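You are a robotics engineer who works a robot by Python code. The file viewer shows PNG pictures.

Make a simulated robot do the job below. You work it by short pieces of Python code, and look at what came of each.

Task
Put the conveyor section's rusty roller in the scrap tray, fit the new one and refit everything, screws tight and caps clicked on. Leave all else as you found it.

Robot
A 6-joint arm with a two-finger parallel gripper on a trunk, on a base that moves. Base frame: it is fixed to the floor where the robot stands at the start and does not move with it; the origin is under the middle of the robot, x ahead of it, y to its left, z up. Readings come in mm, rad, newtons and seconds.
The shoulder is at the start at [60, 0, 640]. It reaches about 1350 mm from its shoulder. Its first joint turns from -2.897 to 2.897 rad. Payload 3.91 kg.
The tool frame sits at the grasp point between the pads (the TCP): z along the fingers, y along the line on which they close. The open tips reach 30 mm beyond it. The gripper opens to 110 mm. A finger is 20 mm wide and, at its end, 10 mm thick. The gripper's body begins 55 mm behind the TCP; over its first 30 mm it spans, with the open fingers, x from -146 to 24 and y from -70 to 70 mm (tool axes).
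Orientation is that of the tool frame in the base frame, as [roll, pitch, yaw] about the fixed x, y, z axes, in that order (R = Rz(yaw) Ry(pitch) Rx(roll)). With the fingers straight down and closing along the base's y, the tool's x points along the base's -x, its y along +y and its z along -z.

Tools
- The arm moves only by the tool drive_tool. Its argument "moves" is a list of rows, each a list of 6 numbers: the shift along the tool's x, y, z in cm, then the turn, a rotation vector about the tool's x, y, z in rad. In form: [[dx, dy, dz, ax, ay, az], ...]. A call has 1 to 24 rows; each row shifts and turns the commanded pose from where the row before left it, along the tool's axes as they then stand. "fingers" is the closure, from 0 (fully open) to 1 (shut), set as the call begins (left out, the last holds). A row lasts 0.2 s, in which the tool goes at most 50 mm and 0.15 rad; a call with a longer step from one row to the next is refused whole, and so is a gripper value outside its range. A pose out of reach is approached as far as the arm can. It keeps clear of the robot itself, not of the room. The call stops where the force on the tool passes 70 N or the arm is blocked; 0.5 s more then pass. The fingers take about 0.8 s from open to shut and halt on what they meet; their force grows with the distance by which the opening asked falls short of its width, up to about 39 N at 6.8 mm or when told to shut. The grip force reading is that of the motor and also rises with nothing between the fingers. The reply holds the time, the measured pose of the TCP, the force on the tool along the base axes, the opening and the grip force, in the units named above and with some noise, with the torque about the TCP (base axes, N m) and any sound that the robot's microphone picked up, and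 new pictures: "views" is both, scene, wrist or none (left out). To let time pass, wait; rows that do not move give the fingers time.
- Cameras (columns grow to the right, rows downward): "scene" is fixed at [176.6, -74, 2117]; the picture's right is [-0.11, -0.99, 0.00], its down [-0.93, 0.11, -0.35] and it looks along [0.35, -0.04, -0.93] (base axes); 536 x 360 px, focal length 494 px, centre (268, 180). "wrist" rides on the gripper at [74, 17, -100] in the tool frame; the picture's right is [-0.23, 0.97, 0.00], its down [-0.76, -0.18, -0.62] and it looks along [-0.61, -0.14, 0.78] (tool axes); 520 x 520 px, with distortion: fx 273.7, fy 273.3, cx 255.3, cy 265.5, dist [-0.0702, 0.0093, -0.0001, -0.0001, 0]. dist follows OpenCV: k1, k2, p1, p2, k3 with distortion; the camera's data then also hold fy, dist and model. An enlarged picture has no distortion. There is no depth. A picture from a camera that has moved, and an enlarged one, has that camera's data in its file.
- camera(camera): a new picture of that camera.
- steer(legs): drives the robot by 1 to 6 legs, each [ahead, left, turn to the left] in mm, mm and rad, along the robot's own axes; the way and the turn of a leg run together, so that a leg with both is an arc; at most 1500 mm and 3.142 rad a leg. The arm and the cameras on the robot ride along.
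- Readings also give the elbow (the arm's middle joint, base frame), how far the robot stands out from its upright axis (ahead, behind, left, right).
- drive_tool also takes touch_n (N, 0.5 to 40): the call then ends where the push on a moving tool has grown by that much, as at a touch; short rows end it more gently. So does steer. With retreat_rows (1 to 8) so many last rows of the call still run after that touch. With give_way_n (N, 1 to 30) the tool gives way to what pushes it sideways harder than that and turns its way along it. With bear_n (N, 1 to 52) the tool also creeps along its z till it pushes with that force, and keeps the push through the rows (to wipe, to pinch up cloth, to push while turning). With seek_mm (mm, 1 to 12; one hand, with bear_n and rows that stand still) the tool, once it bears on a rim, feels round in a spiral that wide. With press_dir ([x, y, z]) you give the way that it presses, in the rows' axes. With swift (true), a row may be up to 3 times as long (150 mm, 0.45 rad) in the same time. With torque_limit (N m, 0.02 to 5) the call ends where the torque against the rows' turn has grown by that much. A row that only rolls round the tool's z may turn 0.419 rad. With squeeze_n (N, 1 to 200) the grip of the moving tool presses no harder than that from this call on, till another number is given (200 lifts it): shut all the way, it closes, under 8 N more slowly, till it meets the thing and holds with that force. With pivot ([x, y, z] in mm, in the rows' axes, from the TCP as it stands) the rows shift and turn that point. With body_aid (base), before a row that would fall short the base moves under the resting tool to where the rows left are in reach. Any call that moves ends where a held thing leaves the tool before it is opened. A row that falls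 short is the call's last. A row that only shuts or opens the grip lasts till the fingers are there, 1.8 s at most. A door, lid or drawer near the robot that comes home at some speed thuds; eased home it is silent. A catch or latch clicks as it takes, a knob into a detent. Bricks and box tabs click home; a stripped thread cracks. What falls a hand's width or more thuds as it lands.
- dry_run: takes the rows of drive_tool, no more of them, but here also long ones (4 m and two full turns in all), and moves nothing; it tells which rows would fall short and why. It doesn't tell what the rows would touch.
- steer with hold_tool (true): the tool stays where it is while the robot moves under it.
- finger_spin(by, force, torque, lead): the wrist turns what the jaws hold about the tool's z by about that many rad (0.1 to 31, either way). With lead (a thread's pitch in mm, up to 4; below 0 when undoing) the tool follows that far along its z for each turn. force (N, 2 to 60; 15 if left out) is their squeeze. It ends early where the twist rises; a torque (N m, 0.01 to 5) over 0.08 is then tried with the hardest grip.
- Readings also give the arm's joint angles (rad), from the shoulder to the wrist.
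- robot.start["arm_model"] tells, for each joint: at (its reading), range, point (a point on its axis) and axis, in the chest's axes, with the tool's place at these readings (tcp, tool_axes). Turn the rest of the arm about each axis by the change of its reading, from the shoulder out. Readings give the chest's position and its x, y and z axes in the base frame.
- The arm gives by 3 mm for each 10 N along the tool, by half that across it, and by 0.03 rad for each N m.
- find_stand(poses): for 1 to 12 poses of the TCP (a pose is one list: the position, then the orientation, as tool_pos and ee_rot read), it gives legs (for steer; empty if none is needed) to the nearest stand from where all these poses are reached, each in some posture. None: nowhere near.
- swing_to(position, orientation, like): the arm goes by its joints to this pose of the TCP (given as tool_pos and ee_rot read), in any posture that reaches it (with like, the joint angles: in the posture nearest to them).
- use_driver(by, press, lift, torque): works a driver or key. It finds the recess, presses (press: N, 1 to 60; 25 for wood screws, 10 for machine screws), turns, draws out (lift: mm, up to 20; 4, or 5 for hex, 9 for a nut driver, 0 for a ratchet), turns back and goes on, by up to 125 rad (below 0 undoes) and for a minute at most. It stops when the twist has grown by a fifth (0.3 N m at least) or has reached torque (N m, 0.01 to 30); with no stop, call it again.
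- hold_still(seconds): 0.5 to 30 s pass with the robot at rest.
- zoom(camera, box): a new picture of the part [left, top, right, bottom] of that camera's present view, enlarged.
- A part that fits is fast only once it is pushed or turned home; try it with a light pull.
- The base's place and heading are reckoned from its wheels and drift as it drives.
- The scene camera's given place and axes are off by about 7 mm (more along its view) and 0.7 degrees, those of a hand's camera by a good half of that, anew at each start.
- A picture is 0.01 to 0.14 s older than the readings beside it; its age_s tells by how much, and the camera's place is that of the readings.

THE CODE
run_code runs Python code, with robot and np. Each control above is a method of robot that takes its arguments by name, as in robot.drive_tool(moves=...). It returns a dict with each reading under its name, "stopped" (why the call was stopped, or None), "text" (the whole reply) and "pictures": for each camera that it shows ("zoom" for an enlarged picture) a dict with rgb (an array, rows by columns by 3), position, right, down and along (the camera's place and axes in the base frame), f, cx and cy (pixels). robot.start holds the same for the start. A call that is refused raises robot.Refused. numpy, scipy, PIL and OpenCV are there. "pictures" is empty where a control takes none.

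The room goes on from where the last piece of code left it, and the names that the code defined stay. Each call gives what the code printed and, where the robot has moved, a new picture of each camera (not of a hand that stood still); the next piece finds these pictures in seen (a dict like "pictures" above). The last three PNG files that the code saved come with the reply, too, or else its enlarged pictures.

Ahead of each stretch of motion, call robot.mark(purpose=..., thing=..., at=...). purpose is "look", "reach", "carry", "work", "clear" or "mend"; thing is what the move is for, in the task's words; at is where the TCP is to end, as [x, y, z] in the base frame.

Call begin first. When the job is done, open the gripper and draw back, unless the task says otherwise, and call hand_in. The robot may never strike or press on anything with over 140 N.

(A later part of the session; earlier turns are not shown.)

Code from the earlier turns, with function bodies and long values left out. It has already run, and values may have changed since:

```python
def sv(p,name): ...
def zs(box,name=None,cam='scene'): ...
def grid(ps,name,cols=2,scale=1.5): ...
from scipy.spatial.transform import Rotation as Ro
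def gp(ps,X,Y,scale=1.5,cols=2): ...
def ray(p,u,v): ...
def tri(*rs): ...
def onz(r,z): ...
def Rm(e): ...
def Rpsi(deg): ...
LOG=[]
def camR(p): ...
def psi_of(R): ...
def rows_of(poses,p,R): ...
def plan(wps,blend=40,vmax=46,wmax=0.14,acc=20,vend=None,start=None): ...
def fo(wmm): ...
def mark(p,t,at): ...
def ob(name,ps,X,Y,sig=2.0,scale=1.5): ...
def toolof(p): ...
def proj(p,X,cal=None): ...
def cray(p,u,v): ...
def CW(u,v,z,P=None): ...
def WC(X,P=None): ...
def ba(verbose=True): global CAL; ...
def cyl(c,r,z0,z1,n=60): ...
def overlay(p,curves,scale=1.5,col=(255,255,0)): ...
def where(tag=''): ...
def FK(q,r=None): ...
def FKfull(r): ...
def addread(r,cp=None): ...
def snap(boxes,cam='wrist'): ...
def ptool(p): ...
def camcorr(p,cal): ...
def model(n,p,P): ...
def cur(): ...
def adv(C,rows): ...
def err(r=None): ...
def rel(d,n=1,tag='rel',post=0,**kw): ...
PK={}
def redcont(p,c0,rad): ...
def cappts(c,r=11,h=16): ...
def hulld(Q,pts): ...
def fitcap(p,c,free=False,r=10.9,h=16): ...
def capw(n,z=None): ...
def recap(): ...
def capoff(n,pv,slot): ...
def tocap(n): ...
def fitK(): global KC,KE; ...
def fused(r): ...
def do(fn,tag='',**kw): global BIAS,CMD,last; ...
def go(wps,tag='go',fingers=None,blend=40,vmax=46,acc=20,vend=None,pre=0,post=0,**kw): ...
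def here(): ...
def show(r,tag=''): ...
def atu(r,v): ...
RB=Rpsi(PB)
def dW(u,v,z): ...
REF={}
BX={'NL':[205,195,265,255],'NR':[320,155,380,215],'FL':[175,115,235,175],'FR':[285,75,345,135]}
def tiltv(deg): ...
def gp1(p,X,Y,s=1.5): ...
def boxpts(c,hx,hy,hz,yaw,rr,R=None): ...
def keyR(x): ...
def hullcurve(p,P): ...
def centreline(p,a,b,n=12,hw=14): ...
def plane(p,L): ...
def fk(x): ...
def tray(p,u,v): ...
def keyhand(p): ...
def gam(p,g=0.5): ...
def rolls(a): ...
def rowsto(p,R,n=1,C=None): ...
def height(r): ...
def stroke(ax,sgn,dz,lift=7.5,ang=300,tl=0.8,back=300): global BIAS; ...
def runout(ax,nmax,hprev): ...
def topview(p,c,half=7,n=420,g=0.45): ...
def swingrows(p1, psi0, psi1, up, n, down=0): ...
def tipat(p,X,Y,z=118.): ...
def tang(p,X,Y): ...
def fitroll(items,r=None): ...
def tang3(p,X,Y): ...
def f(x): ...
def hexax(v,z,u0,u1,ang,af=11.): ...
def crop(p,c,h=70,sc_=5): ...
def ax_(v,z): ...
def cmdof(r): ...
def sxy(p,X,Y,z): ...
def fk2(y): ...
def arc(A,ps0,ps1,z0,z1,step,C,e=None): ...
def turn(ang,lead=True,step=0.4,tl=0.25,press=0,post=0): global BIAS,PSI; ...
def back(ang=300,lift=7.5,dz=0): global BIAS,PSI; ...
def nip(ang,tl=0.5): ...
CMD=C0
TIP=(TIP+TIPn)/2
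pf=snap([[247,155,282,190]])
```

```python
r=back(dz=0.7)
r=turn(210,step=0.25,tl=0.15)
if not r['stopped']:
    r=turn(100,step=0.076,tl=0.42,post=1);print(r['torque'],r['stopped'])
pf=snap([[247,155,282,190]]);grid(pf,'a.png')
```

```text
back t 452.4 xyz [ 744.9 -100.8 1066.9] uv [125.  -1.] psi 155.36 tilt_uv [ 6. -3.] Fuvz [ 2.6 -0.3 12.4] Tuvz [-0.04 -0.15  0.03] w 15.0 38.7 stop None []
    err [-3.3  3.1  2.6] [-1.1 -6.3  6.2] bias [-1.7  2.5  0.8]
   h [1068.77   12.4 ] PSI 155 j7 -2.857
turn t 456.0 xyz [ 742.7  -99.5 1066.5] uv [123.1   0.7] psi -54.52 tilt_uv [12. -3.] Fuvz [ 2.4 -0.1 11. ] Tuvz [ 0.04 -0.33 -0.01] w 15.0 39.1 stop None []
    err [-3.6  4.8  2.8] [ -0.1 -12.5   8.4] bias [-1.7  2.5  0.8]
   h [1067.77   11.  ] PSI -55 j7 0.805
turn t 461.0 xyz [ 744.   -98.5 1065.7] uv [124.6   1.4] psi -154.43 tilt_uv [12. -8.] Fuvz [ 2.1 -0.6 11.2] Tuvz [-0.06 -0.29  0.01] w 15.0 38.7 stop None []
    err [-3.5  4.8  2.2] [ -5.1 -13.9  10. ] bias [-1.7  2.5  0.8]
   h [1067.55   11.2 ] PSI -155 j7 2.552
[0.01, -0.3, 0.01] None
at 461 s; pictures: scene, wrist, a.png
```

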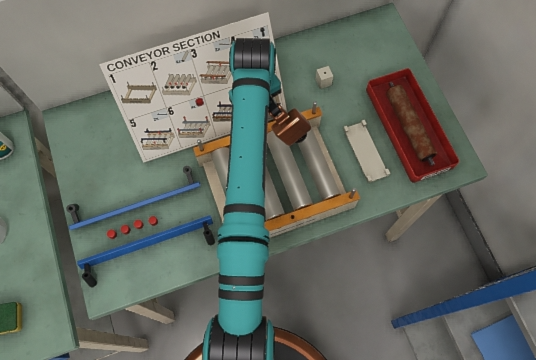

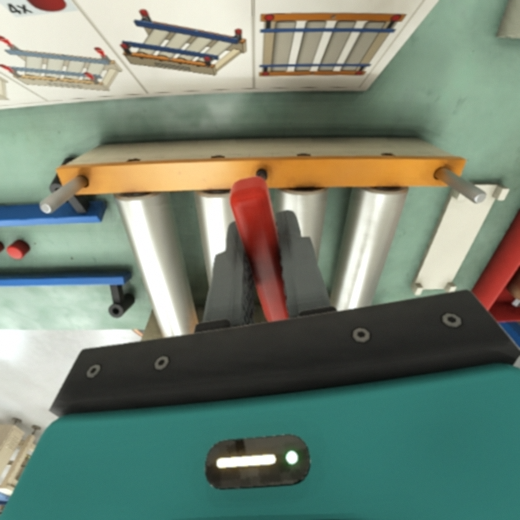

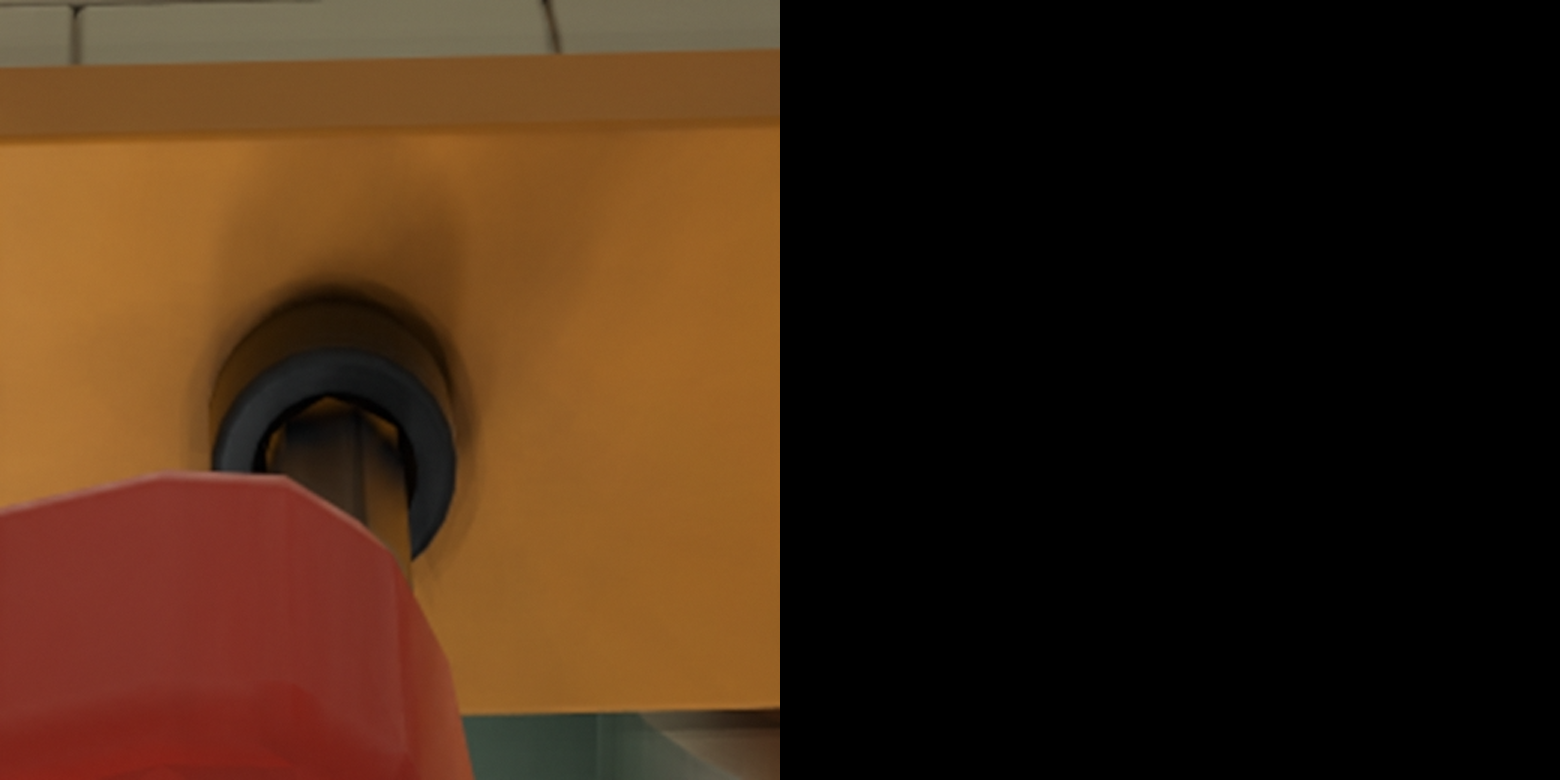

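```python
r=back(dz=1.0)
r=turn(190,step=0.145,tl=0.25);print(r['torque'],r['stopped'])
if not r['stopped'] and r['torque'][2]<0.1:
    r=turn(115,step=0.09,tl=0.38,post=1);print(r['torque'],r['stopped'])
pf=snap([[247,155,282,190]]);grid(pf,'a.png')
```

```text
back t 464.9 xyz [ 743.1  -99.4 1069.8] uv [123.5   0.7] psi 145.31 tilt_uv [10. -2.] Fuvz [ 0.5 -0.  13.9] Tuvz [ 0.03 -0.06  0.  ] w 15.0 38.7 stop None []
    err [-5.2  4.6  5.4] [ 0.3 -9.8  5.4] bias [-1.7  2.5  0.8]
   h [1069.36   13.9 ] PSI 145 j7 -2.681
turn t 469.9 xyz [ 742.5  -99.6 1067. ] uv [122.8   0.7] psi -44.70 tilt_uv [11. -3.] Fuvz [2.8 0.8 9.8] Tuvz [ 0.03 -0.39  0.01] w 15.0 39.5 stop None []
    err [-3.9  4.9  3.2] [  0.1 -11.6   5.2] bias [-1.7  2.5  0.8]
   h [1067.6    9.8] PSI -45 j7 0.634
[0.12, -0.37, 0.01] None
turn t 475.5 xyz [ 744.   -98.5 1065.5] uv [124.6   1.5] psi -134.10 tilt_uv [ 9. -3.] Fuvz [0.4 0.8 1.8] Tuvz [-0.02 -0.04  0.04] w 15.0 38.9 stop stopped in row 19: the torque grew by the amount asked; the commanded pose is now the measured one []
    err [-3.2  4.9  1.9] [-1.  -9.4  0.5] bias [-1.7  2.5  0.8]
   h [1064.95    1.8 ] PSI -134.12499999999991 j7 2.197
[-0.01, -0.04, 0.04] stopped in row 19: the torque grew by the amount asked; the commanded pose is now the measured one
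at 475 s; pictures: scene, wrist, a.png
```

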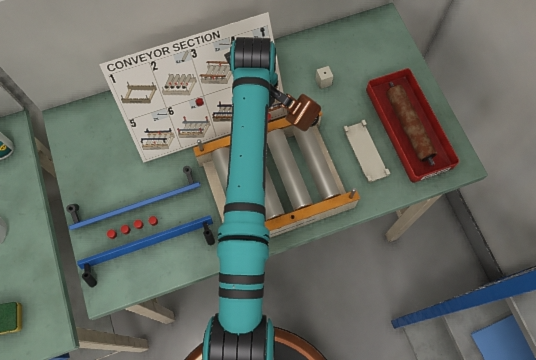

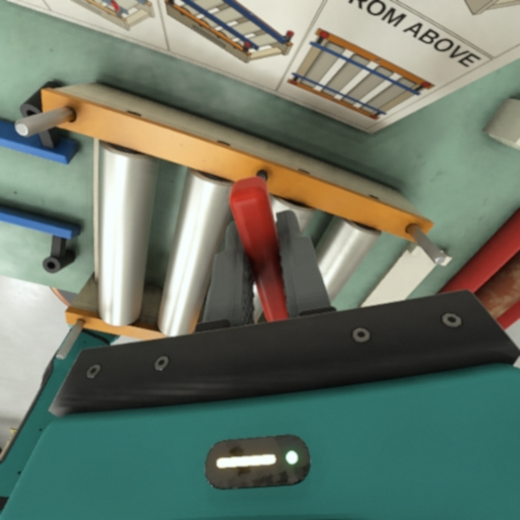

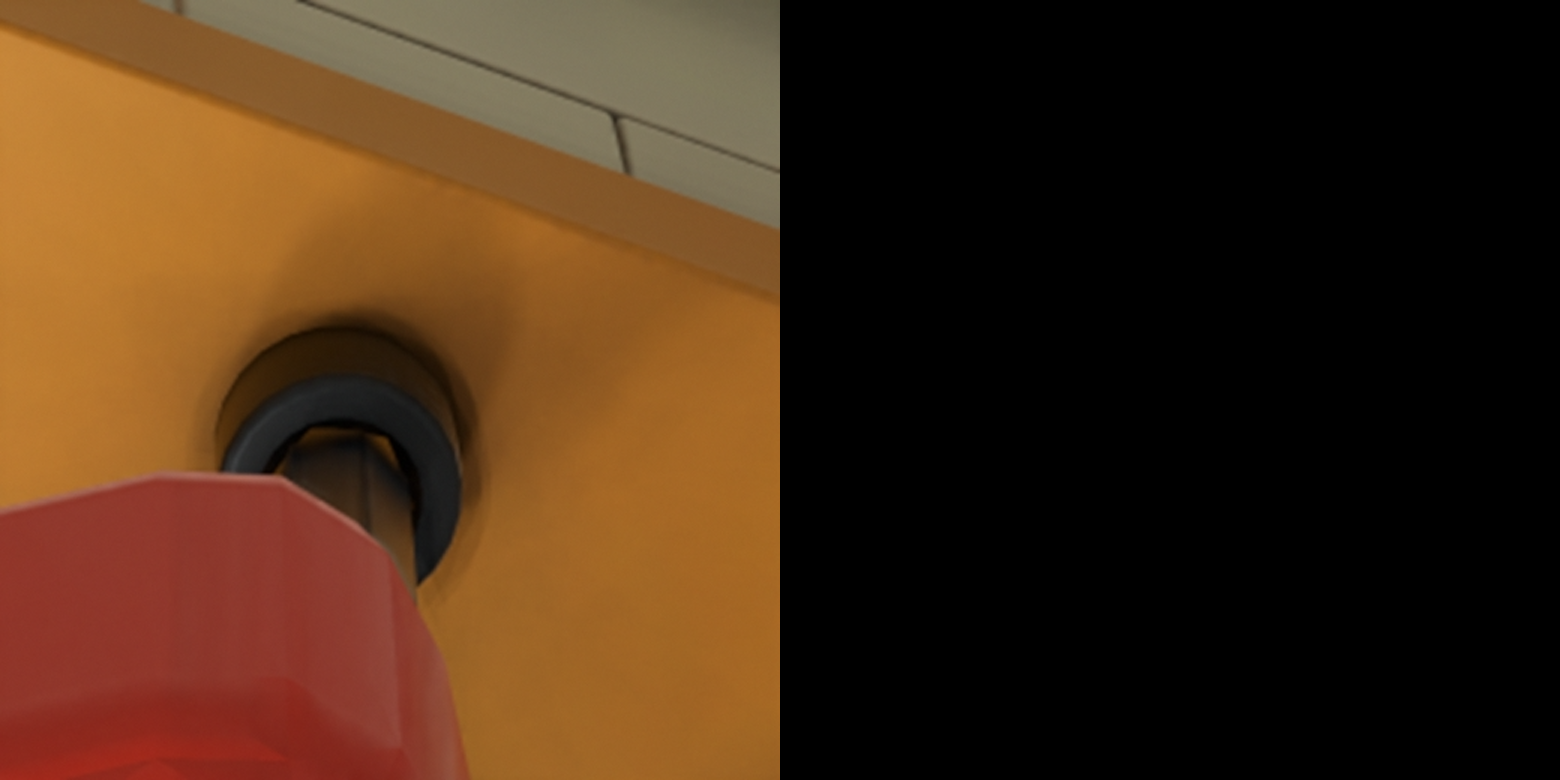

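```python
r=turn(9,lead=False,step=0.03,tl=0.55,press=1.8,post=1);print(r['torque'],r['stopped'])
```

```text
turn t 478.0 xyz [ 744.7  -99.1 1064.5] uv [125.2   0.7] psi -142.16 tilt_uv [ 8. -4.] Fuvz [ 0.8 -2.3  3.9] Tuvz [0.01 0.05 0.48] w 15.0 39.4 stop None []
    err [-2.6  4.2  2.7] [-2.3 -8.3 16.9] bias [-2.   3.1  1.4]
   h [1063.78    3.9 ] PSI -143.12499999999991 j7 2.339
[0.0, 0.05, 0.48] None
at 478 s; pictures: scene, wrist
```

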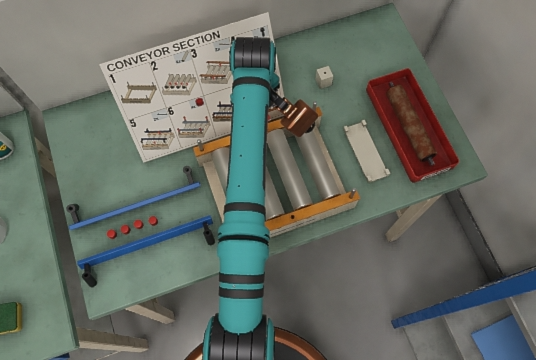

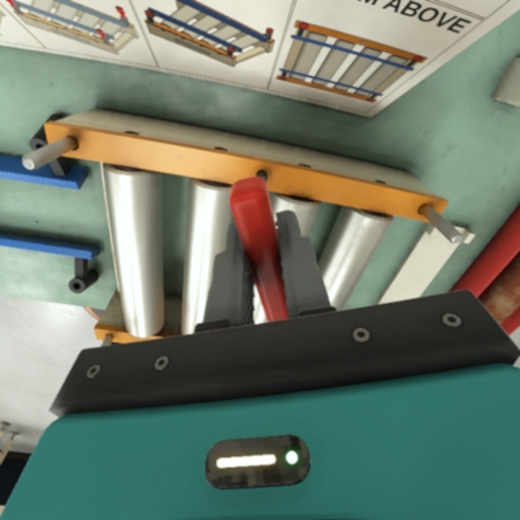

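```python
r=nip(5,tl=0.5);print(r['torque'],r['stopped'],[l for l in r['text'].split('\n') if 'sound' in l or 'crack' in l])
pf=snap([[247,155,282,190]]);grid(pf,'a.png')
for i in (76,77,78,79,119,120,121):
    d=LOG[i][2];c=d['cmd'];t,R=fused(d)
    print(i,LOG[i][0],round(psi_of(c[1]),2),'cmd',WC(c[0]).round(1),'act',WC(t).round(1),'F',np.array(d['ft_force']).round(1))
```

```text
turn t 478.9 xyz [ 745.1  -98.9 1065.1] uv [125.5   0.8] psi -147.26 tilt_uv [11. -5.] Fuvz [ 2.7 -3.3  3.9] Tuvz [-0.01 -0.03  0.52] w 15.0 39.4 stop None []
    err [-2.4  4.4  3.3] [ -2.4 -12.   15. ] bias [-1.7  2.5  0.8]
   h [1063.78    3.9 ] PSI -148.12499999999991 j7 2.426
[0.0, -0.03, 0.52] None []
76 tohold -76.28 cmd [ 245.1 -241.5 1036.5] act [ 244.3 -239.6 1039.7] F [-0.5 -0.1 -0.1]
77 insert -76.28 cmd [ 245.3 -242.   978.6] act [ 244.8 -240.1  980.8] F [ 0.1  0.6 -0.7]
78 open -76.28 cmd [ 245.3 -242.   978.6] act [ 244.9 -239.8  981.4] F [0.4 0.8 0.4]
79 go -76.28 cmd [125.6  -1.9 995.7] act [124.4  -1.3 996.1] F [ 0.4  0.5 -0.1]
119 go -76.27 cmd [ 242.4 -244.1  979.2] act [ 242.6 -241.4  980.3] F [-0.2  0.  -0.3]
120 grip -76.27 cmd [ 242.4 -244.1  979.2] act [ 241.6 -241.7  980.4] F [-0.3  0.4  0.1]
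121 lift -76.28 cmd [ 244.9 -242.2 1039.2] act [ 244.7 -240.8 1039.6] F [-0.1 -0.6 -0.8]
at 479 s; pictures: scene, wrist, a.png
```

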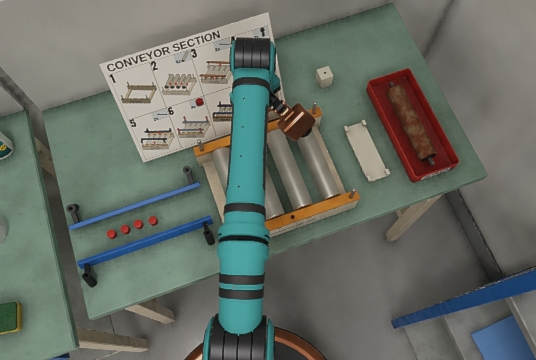

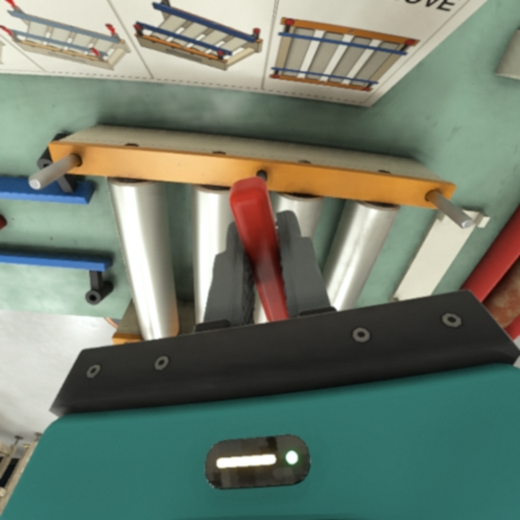

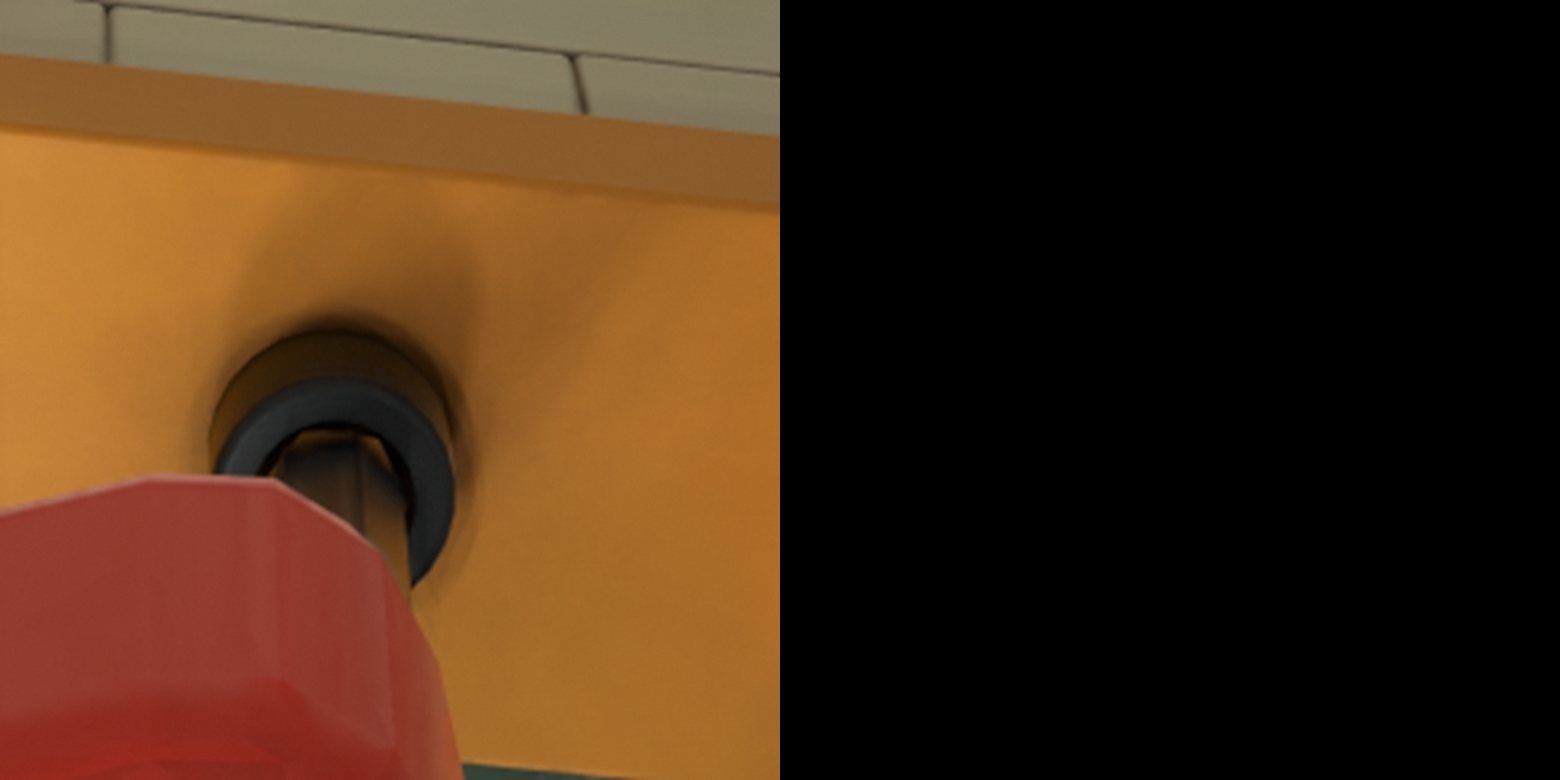

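```python
BIAS=np.array([-0.9,1.6,0.3])
CMD=[np.array([744.6,-98.6,1063.6])-BIAS,Ro.from_rotvec([-0.0015,-0.009,0.0005]).as_matrix()@CMD[1]]
hole=CW(244.9,-239.7,911)
tg=np.r_[hole[:2],1039.0]-RB@np.r_[TIP[:2],0]
mark('carry','hex key',np.r_[tg[:2],980.6])
p0=here();R0=Ro.from_rotvec([0,0,np.radians(4)]).as_matrix()@CMD[1]
pre=rowsto(p0+[0.3,-0.3,1.5],R0,1)
C=adv(CMD,pre);pre+=rowsto(p0+[0.3,-0.3,8],R0,1,C);C=adv(CMD,pre)
rows=pre+plan([(p0+[0,0,46]-BIAS,R0),(np.r_[tg[:2],1108]-BIAS,RB),(tg-BIAS,RB)],[30,45],46,0.14,20,10,C)
print(len(rows))
r=do(robot.drive_tool,'tohold',moves=rows)
pf=snap([[243,150,288,195]]);grid(pf,'a.png')
```

```text
16
tohold t 483.5 xyz [ 917.6 -302.5 1039. ] uv [ 244.8 -237.9] psi -76.33 tilt_uv [3. 1.] Fuvz [-0.2  0.  -0.4] Tuvz [-0.    0.02 -0.03] w 15.0 39.5 stop None []
    err [-0.5  2.9  0.3] [ 2.2 -2.8 -0.9] bias [-0.8  2.1  0.3]
at 483 s; pictures: scene, wrist, a.png
```

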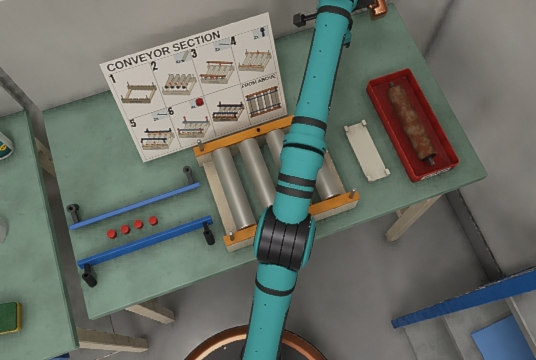

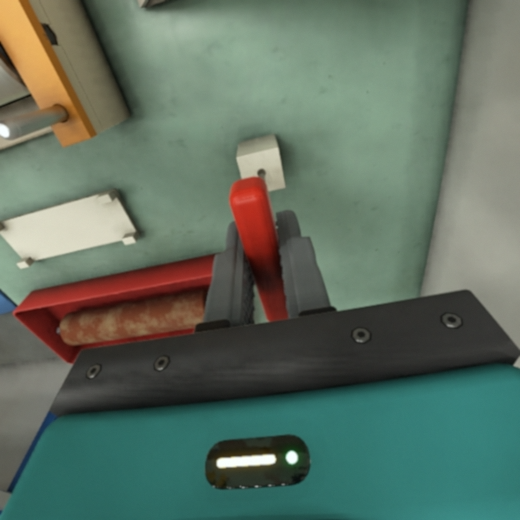

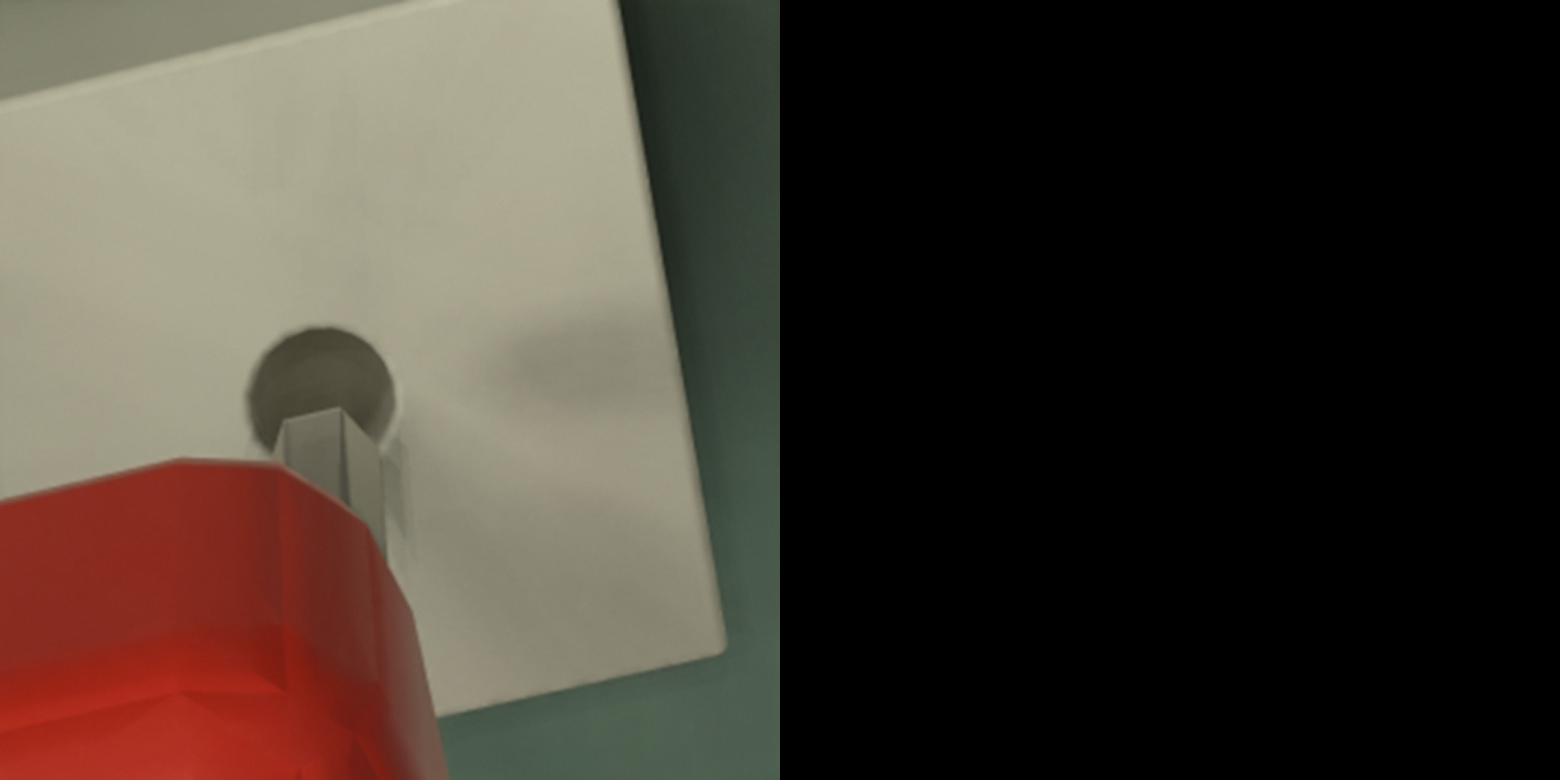

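```python
p=pf[0]
TIPn=tipat(p,313,413.5,117.5)-[0.26,0,0];print(TIPn)
t,R=ptool(p);tipw=t+R@TIPn;sc=onz(cray(*gp1(p,321,396)),911)
print('tip',WC(tipw),'hole',WC(sc),'diff',WC(sc)-WC(tipw))
dd=sc-tipw;dd[2]=0
```

```text
[ -1.23   0.68 117.5 ]
tip [ 245.84 -238.94  921.47] hole [ 245.91 -239.09  911.  ] diff [  0.06  -0.14 -10.47]
at 483 s; pictures: none, as the robot has not moved
```

```python
b0=BIAS.copy()
r=rel([0,0,-60],13,'insert',touch_n=4);BIAS=b0
pf=snap([[225,120,325,220]])
sg=snap([[60,160,220,300]],'scene')
grid(pf+sg,'a.png')
print({k:v for k,v in PK.items()})
print(BX)
```

```text
array([ 1.21, -1.04, -2.63,  0.1 ,  4.4 , -0.54]), array([-0.2 , -0.81, -3.79,  3.01,  3.23, -1.32]), np.float64(0.9273618495495703)), 'cmd': [array([ 919.01, -306.33,  978.56]), array([[-0.24,  0.97,  0.  ],
       [ 0.97,  0.24, -0.  ],
       [-0.  , -0.  , -1.  ]])]}, 'kF': {'stopped': "stopped in row 9: the force on the tool changed by as much as was asked; the commanded pose now lies on the row's line, as far along as the tool got", 'text': "clock: 275.0\ntool_pos: [683.4, 259.3, 892.0]\nee_rot: [3.139, 0.0, 1.813]\nft_force: [-0.4, 0.2, -1.2]\ntorque: [-0.08, -0.01, -0.04]\ngripper_width: 23.6\ngrip_force: 38.9\njoint angles: [-0.396, 0.154, 0.0, 1.719, -0.002, 1.264, 1.724]\nelbow: [185.0, 50.9, 1217.5]\njoints allow a turn about the tool's z of: [1.222, -4.712]\nrobot x, y, heading: [1.9, -2.7, 0.003]\nstands out: [777.0, 305.0, 362.0, 305.0]\nchest position: [62.2, 0.6, 639.4]\nchest axes: [[1.0, 0.0, -0.0036], [0.0, 1.0, -0.0011], [0.0036, 0.0011, 1.0]]\nstopped in row 9: the force on the tool changed by as much as was asked; the commanded pose now lies on the row's line, as far along as the tool got", 'clock': 275.0, 'tool_pos': [683.4, 259.3, 892.0], 'ee_rot': [3.139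, 0.0, 1.813], 'ft_force': [-0.4, 0.2, -1.2], 'torque': [-0.08, -0.01, -0.04], 'gripper_width': 23.6, 'grip_force': 38.9, 'joint angles': [-0.396, 0.154, 0.0, 1.719, -0.002, 1.264, 1.724], 'elbow': [185.0, 50.9, 1217.5], "joints allow a turn about the tool's z of": [1.222, -4.712], 'robot x, y, heading': [1.9, -2.7, 0.003], 'stands out': [777.0, 305.0, 362.0, 305.0], 'chest position': [62.2, 0.6, 639.4], 'chest axes': [[1.0, 0.0, -0.0036], [0.0, 1.0, -0.0011], [0.0036, 0.0011, 1.0]], 'stopped in row 9': "the force on the tool changed by as much as was asked; the commanded pose now lies on the row's line, as far along as the tool got", '_d': (array([[ 0.  ,  2.  ,  0.51, -0.  , -0.52,  0.01,  0.76,  0.66,  0.27, -1.89, -0.52,  0.01,  0.55,  0.64,  0.09, -1.86, -0.47,  0.39, -0.48,  0.55, -0.36,
        -1.76, -0.48,  0.78, -0.5 ,  0.55, -0.31, -1.76, -0.35,  0.78, -0.39,  0.66, -0.14, -1.89, -0.  , -0.  ,  0.26,  0.48, -0.07,  1.94,  0.  , -0.01],
       [-0.51, -0.  , -0.  ,  2.  ,  1.24,  0.  , -0.27,  1.89,  0.76,  0.66,  1.24,  0.01, -0.34,  1.87,  0.67,  0.68,  1.12,  0.17, -0.1 ,  1.84, -0.26,
         0.72,  1.15,  0.33, -0.02,  1.84, -0.35,  0.72,  0.84,  0.34,  0.14,  1.89, -0.39,  0.66,  0.  ,  0.01,  0.07, -1.94,  0.26,  0.48, -0.  , -0.  ],
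       [ 0.52, -0.01, -1.24, -0.  ,  0.  ,  2.  , -1.  , -0.01, -0.9 ,  0.  , -0.  ,  2.  , -1.  , -0.29, -0.9 ,  0.31, -0.  ,  1.95, -0.8 , -0.57, -0.72,
         0.62, -0.  ,  1.81, -0.53, -0.57, -0.48,  0.62, -0.  ,  1.81, -0.  , -0.01,  0.  , -0.  , -0.  ,  2.  ,  0.  , -0.  , -0.  ,  0.01,  0.  ,  2.  ],
       [ 2.  ,  0.  , -0.  ,  0.  ,  0.01,  0.  ,  0.66,  0.  , -1.89,  0.  ,  0.01,  0.  ,  0.64,  0.  , -1.86,  0.  ,  0.39,  0.  ,  0.55,  0.  , -1.76,
         0.  ,  0.78,  0.  ,  0.55,  0.  , -1.76,  0.  ,  0.78,  0.  ,  0.66,  0.  , -1.89,  0.  , -0.  ,  0.  ,  0.48,  0.  ,  1.94,  0.  , -0.01,  0.  ],
       [-0.  ,  0.  ,  2.  ,  0.  ,  0.  ,  0.  ,  1.89,  0.  ,  0.66,  0.  ,  0.01,  0.  ,  1.87,  0.  ,  0.68,  0.  ,  0.17,  0.  ,  1.84,  0.  ,  0.72,
         0.  ,  0.33,  0.  ,  1.84,  0.  ,  0.72,  0.  ,  0.34,  0.  ,  1.89,  0.  ,  0.66,  0.  ,  0.01,  0.  , -1.94,  0.  ,  0.48,  0.  , -0.  ,  0.  ],
       [-0.01,  0.  , -0.  ,  0.  ,  2.  ,  0.  , -0.01,  0.  ,  0.  ,  0.  ,  2.  ,  0.  , -0.29,  0.  ,  0.31,  0.  ,  1.95,  0.  , -0.57,  0.  ,  0.62,
         0.  ,  1.81,  0.  , -0.57,  0.  ,  0.62,  0.  ,  1.81,  0.  , -0.01,  0.  , -0.  ,  0.  ,  2.  ,  0.  , -0.  ,  0.  ,  0.01,  0.  ,  2.  ,  0.  ]]), array([[-0.24,  0.97,  0.  ],
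       [ 0.97,  0.24, -0.  ],
       [-0.  ,  0.  , -1.  ]]), array([ 0.41, -2.06, -1.45,  3.02,  0.91, -1.14]), array([ 0.12,  1.45, -1.27,  3.4 ,  5.35, -1.65]), np.float64(1.2806248474865698)), 'cmd': [array([685.44, 259.14, 891.44]), array([[-0.24,  0.97,  0.  ],
       [ 0.97,  0.24, -0.  ],
       [ 0.  , -0.  , -1.  ]])]}, 'kN': {'stopped': "stopped in row 8: the force on the tool changed by as much as was asked; the commanded pose now lies on the row's line, as far along as the tool got", 'text': "clock: 291.0\ntool_pos: [406.1, 192.8, 893.9]\nee_rot: [3.14, 0.001, 1.813]\nft_force: [0.5, -1.1, -2.2]\ntorque: [0.04, -0.02, -0.01]\ngripper_width: 23.7\ngrip_force: 39.1\njoint angles: [-0.511, -0.318, 0.0, 2.19, -0.002, 1.265, 1.841]\nelbow: [-63.2, -71.3, 1218.8]\njoints allow a turn about the tool's z of: [1.047, -4.712]\nrobot x, y, heading: [1.9, -2.7, 0.003]\nstands out: [499.0, 305.0, 305.0, 305.0]\nchest position: [60.2, -0.5, 639.3]\nchest axes: [[1.0, 0.0, -0.0015], [0.0, 1.0, -0.0003], [0.0015, 0.0003, 1.0]]\nstopped in row 8: the force on the tool changed by as much as was asked; the commanded pose now lies on the row's line, as far along as the tool got", 'clock': 291.0, 'tool_pos': [406.1, 192.8, 893.9], 'ee_rot': [3.14, 0.001, 1.813], 'ft_force': [0.5, -1.1, -2.2], 'torque': [0.04, -0.02, -0.01], 'gripper_width': 23.7, 'grip_force': 39.1, 'joint angles': [-0.511, -0.318, 0.0, 2.19, -0.002, 1.265, 1.841], 'elbow': [-63.2, -71.3, 1218.8], "joints allow a turn about the tool's z of": [1.047, -4.712], 'robot x, y, heading': [1.9, -2.7, 0.003], 'stands out': [499.0, 305.0, 305.0, 305.0], 'chest position': [60.2, -0.5, 639.3], 'chest axes': [[1.0, 0.0, -0.0015], [0.0, 1.0, -0.0003], [0.0015, 0.0003, 1.0]], 'stopped in row 8': "the force on the tool changed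 by as much as was asked; the commanded pose now lies on the row's line, as far along as the tool got", '_d': (array([[ 0.  ,  2.  ,  0.51, -0.  , -0.39,  0.  ,  0.79,  0.44,  0.18, -1.95, -0.38,  0.  ,  0.42,  0.4 ,  0.19, -1.91, -0.44, -0.45, -0.46,  0.34, -0.33,
        -1.83, -0.61,  0.73, -0.5 ,  0.33, -0.27, -1.83, -0.45,  0.73, -0.4 ,  0.44, -0.09, -1.95, -0.  , -0.01,  0.26,  0.48, -0.06,  1.94,  0.  , -0.01],
       [-0.51, -0.  , -0.  ,  2.  ,  0.69,  0.  , -0.18,  1.95,  0.79,  0.44,  0.69,  0.01,  0.01,  1.93,  0.35,  0.47,  0.78, -0.25, -0.16,  1.89, -0.3 ,
         0.51,  1.09,  0.42, -0.07,  1.89, -0.39,  0.51,  0.79,  0.42,  0.09,  1.95, -0.4 ,  0.44,  0.  ,  0.01,  0.06, -1.94,  0.26,  0.48, -0.  , -0.01],
       [ 0.39, -0.  , -0.69, -0.  ,  0.  ,  2.  , -0.59, -0.01, -0.53,  0.  , -0.  ,  2.  , -0.59,  0.34, -0.53, -0.38, -0.  ,  1.93, -0.8 , -0.57, -0.72,
         0.62, -0.  ,  1.81, -0.53, -0.57, -0.48,  0.62, -0.  ,  1.81, -0.  , -0.01,  0.  , -0.01, -0.  ,  2.  ,  0.  , -0.  , -0.  ,  0.01,  0.  ,  2.  ],
       [ 2.  ,  0.  , -0.  ,  0.  ,  0.  ,  0.  ,  0.44,  0.  , -1.95,  0.  ,  0.  ,  0.  ,  0.4 ,  0.  , -1.91,  0.  , -0.45,  0.  ,  0.34,  0.  , -1.83,
         0.  ,  0.73,  0.  ,  0.33,  0.  , -1.83,  0.  ,  0.73,  0.  ,  0.44,  0.  , -1.95,  0.  , -0.01,  0.  ,  0.48,  0.  ,  1.94,  0.  , -0.01,  0.  ],
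       [-0.  ,  0.  ,  2.  ,  0.  ,  0.  ,  0.  ,  1.95,  0.  ,  0.44,  0.  ,  0.01,  0.  ,  1.93,  0.  ,  0.47,  0.  , -0.25,  0.  ,  1.89,  0.  ,  0.51,
         0.  ,  0.42,  0.  ,  1.89,  0.  ,  0.51,  0.  ,  0.42,  0.  ,  1.95,  0.  ,  0.44,  0.  ,  0.01,  0.  , -1.94,  0.  ,  0.48,  0.  , -0.01,  0.  ],
       [-0.  ,  0.  , -0.  ,  0.  ,  2.  ,  0.  , -0.01,  0.  ,  0.  ,  0.  ,  2.  ,  0.  ,  0.34,  0.  , -0.38,  0.  ,  1.93,  0.  , -0.57,  0.  ,  0.62,
         0.  ,  1.81,  0.  , -0.57,  0.  ,  0.62,  0.  ,  1.81,  0.  , -0.01,  0.  , -0.01,  0.  ,  2.  ,  0.  , -0.  ,  0.  ,  0.01,  0.  ,  2.  ,  0.  ]]), array([[-0.24,  0.97,  0.01],
       [ 0.97,  0.24, -0.  ],
       [-0.  ,  0.01, -1.  ]]), array([ 1.91, -0.99, -0.28,  0.44,  3.71,  0.86]), array([ 0.99,  0.14, -1.54,  1.12,  4.41, -1.39]), np.float64(2.5099800796022267)), 'cmd': [array([407.27, 191.35, 893.87]), array([[-0.24,  0.97,  0.  ],
       [ 0.97,  0.24, -0.  ],
       [ 0.  , -0.  , -1.  ]])]}}
{'NL': [205, 195, 265, 255], 'NR': [320, 155, 380, 215], 'FL': [175, 115, 235, 175], 'FR': [285, 75, 345, 135]}
at 487 s; pictures: scene, wrist, a.png
```

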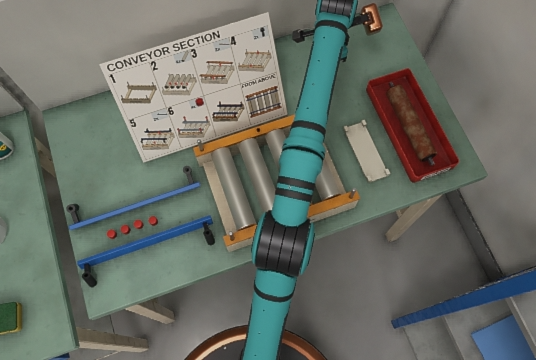

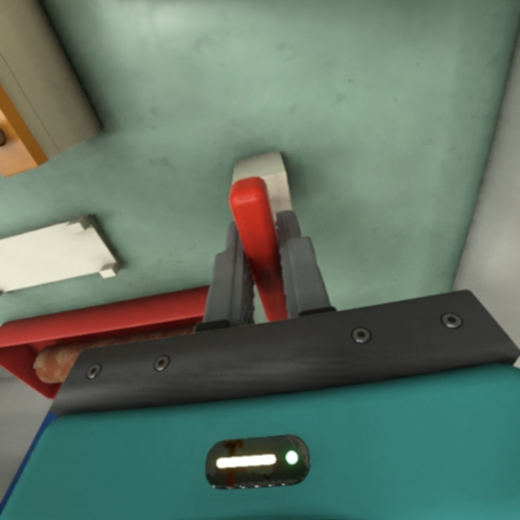

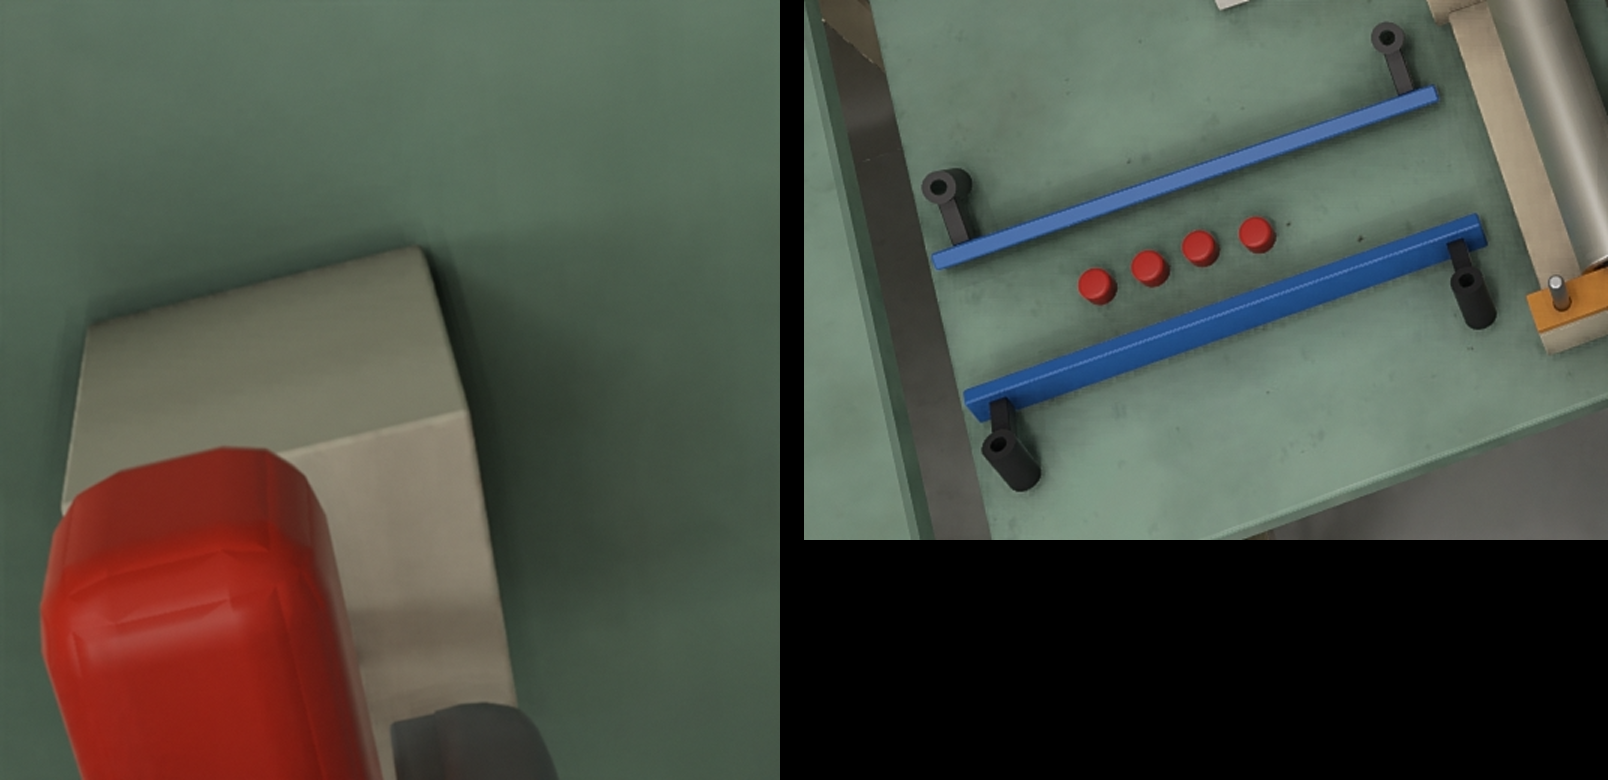

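```python
def lg(i):
    d=LOG[i][2];c=d['cmd'];t,R=fused(d);z=R[:,2]
    print(i,LOG[i][0],'act',WC(t).round(1),'psi',round(psi_of(R),2),'tilt',np.degrees([z@dW(1,0,0),z@dW(0,1,0)]).round(2),'F',np.array(d['ft_force']).round(1),'T',d['torque'],'w',d['gripper_width'],'stop' if d['stopped'] else '')
lg(len(LOG)-1)
for i in range(0,45): lg(i)
print(list(REF.keys()),[type(x) for x in REF['gN']],len(REF['gN']))
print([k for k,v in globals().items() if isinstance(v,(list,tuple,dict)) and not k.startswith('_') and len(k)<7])
```

```text
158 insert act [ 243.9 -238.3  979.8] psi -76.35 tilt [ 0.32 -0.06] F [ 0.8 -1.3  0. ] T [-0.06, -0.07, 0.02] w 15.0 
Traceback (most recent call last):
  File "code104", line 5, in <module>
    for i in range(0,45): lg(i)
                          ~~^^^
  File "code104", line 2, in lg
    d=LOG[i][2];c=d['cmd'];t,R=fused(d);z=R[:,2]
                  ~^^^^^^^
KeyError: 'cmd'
at 487 s; pictures: none, as the robot has not moved
```

```python
def lg(i):
    d=LOG[i][2];t,R=fused(d);z=R[:,2]
    print(i,LOG[i][0],'act',WC(t).round(1),'psi',round(psi_of(R),2),'tilt',np.degrees([z@dW(1,0,0),z@dW(0,1,0)]).round(2),'F',np.array(d['ft_force']).round(1),'T',d['torque'],'w',d['gripper_width'],'stop' if d['stopped'] else '')
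for i in range(0,45): lg(i)
print(list(REF.keys()),[type(x) for x in REF['gN']],len(REF['gN']))
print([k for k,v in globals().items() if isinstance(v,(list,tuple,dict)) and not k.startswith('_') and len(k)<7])
```

```text
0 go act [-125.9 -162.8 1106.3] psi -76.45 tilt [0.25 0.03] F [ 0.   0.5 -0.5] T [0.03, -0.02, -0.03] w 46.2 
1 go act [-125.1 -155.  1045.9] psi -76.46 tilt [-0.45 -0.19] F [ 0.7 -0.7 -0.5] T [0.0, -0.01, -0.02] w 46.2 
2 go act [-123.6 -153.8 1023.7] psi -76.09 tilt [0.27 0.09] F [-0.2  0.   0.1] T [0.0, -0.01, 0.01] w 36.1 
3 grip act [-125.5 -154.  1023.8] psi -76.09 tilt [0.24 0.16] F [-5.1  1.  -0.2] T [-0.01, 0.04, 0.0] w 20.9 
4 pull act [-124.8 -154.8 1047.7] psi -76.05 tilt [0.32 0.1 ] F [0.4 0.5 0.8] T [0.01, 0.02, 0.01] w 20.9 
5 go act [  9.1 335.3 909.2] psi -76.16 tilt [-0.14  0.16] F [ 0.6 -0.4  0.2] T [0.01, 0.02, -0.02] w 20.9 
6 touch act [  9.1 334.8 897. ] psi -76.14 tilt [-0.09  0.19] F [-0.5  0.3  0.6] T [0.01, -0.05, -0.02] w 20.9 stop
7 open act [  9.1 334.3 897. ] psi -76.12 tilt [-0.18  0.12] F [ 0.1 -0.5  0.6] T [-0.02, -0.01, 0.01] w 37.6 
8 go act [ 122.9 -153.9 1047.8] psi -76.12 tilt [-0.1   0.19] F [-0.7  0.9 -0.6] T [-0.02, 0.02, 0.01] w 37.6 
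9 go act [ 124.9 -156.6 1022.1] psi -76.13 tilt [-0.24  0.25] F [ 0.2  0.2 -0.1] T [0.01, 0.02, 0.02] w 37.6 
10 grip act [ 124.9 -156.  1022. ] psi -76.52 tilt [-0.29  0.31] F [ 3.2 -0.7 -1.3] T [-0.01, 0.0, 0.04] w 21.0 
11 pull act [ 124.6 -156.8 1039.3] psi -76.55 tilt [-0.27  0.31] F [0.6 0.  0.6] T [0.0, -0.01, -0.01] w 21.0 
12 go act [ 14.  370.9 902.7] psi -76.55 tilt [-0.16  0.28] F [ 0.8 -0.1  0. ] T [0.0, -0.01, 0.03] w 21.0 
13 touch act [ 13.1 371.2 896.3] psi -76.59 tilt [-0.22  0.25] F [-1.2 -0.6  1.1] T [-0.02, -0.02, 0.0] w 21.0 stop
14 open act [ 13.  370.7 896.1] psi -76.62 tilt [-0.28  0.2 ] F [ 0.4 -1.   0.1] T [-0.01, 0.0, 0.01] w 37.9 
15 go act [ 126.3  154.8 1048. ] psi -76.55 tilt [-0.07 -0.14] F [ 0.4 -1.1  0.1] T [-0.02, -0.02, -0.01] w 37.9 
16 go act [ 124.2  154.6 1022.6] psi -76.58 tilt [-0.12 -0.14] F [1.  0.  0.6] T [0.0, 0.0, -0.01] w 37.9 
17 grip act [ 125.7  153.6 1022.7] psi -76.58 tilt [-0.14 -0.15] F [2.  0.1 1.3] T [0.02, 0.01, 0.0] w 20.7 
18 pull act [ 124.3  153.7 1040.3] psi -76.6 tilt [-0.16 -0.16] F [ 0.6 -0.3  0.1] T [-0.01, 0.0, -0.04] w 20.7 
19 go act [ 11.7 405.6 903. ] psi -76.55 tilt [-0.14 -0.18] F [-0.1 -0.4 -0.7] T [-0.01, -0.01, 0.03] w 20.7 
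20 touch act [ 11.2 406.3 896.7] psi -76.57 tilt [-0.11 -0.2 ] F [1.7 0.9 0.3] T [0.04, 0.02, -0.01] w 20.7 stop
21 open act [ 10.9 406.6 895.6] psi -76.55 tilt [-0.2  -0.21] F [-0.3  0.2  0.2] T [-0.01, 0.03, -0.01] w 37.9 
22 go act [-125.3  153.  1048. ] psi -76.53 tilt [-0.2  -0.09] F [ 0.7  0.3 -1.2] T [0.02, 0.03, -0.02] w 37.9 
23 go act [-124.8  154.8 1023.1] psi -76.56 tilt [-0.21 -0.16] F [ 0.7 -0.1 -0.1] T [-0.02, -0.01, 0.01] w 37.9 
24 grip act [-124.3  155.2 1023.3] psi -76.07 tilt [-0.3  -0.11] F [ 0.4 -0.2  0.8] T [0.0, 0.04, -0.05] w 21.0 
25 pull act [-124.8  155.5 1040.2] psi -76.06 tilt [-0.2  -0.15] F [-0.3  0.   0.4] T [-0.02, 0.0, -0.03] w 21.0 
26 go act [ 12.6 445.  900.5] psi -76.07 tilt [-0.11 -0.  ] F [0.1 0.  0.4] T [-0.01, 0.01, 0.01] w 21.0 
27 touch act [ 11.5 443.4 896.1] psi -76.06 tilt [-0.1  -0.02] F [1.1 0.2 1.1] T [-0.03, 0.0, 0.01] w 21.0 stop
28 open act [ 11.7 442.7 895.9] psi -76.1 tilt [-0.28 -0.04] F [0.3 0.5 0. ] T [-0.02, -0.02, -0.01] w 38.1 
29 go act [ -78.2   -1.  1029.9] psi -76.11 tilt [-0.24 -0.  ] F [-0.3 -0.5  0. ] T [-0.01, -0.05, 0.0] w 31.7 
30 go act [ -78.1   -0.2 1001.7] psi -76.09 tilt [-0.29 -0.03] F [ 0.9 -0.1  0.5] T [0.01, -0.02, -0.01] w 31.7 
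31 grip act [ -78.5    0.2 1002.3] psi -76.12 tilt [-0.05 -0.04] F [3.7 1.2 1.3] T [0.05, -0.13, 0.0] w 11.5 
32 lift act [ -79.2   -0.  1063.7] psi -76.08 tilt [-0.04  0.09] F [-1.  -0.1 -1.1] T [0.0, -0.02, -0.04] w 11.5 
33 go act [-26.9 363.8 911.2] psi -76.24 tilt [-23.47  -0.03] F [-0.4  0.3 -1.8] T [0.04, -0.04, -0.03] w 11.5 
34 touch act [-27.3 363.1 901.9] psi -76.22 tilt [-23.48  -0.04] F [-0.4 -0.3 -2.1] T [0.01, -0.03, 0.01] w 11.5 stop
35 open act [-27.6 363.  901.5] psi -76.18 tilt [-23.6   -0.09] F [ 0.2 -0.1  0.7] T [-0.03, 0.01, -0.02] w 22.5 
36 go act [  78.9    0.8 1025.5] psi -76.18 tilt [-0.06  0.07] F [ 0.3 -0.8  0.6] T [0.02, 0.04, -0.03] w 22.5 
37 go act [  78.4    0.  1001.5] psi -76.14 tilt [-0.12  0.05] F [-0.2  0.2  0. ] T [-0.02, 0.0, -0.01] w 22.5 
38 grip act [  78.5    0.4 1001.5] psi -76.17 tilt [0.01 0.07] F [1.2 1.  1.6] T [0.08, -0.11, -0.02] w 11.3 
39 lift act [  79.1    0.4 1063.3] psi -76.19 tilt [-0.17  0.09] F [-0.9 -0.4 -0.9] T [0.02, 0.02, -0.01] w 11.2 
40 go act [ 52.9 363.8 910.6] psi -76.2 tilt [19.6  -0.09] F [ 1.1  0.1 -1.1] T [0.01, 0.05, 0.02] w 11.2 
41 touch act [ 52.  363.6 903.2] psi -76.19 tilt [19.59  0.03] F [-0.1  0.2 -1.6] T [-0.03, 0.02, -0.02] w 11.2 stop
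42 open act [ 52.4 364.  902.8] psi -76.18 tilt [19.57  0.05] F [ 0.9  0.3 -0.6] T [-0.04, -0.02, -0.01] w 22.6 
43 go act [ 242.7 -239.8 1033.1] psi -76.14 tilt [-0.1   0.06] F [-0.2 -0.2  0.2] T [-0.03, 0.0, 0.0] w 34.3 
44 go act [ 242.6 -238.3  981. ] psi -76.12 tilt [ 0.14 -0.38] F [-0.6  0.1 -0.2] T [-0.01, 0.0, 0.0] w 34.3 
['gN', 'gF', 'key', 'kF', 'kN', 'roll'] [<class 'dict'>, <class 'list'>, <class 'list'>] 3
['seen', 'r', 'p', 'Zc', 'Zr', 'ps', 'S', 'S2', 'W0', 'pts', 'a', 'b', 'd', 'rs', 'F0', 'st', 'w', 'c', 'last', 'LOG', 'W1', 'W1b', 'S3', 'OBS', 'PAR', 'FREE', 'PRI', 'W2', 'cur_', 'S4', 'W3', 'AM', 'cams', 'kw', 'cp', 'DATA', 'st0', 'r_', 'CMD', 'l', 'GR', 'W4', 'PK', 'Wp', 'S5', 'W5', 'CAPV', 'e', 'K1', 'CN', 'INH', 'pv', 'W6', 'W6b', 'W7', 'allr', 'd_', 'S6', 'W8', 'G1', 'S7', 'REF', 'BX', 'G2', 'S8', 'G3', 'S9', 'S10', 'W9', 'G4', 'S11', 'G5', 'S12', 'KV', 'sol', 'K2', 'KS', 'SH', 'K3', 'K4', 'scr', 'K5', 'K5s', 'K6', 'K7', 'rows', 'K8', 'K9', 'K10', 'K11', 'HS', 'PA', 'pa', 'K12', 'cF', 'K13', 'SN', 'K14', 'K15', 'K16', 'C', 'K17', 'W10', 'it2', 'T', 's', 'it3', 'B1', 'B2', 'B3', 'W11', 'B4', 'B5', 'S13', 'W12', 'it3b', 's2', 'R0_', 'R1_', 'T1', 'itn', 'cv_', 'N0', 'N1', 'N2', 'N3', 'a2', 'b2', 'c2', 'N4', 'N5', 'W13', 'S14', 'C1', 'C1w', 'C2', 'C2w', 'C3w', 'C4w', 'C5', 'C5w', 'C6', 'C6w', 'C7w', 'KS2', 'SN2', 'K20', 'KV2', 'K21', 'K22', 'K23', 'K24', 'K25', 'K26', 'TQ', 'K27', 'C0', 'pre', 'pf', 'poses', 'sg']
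at 487 s; pictures: none, as the robot has not moved
```

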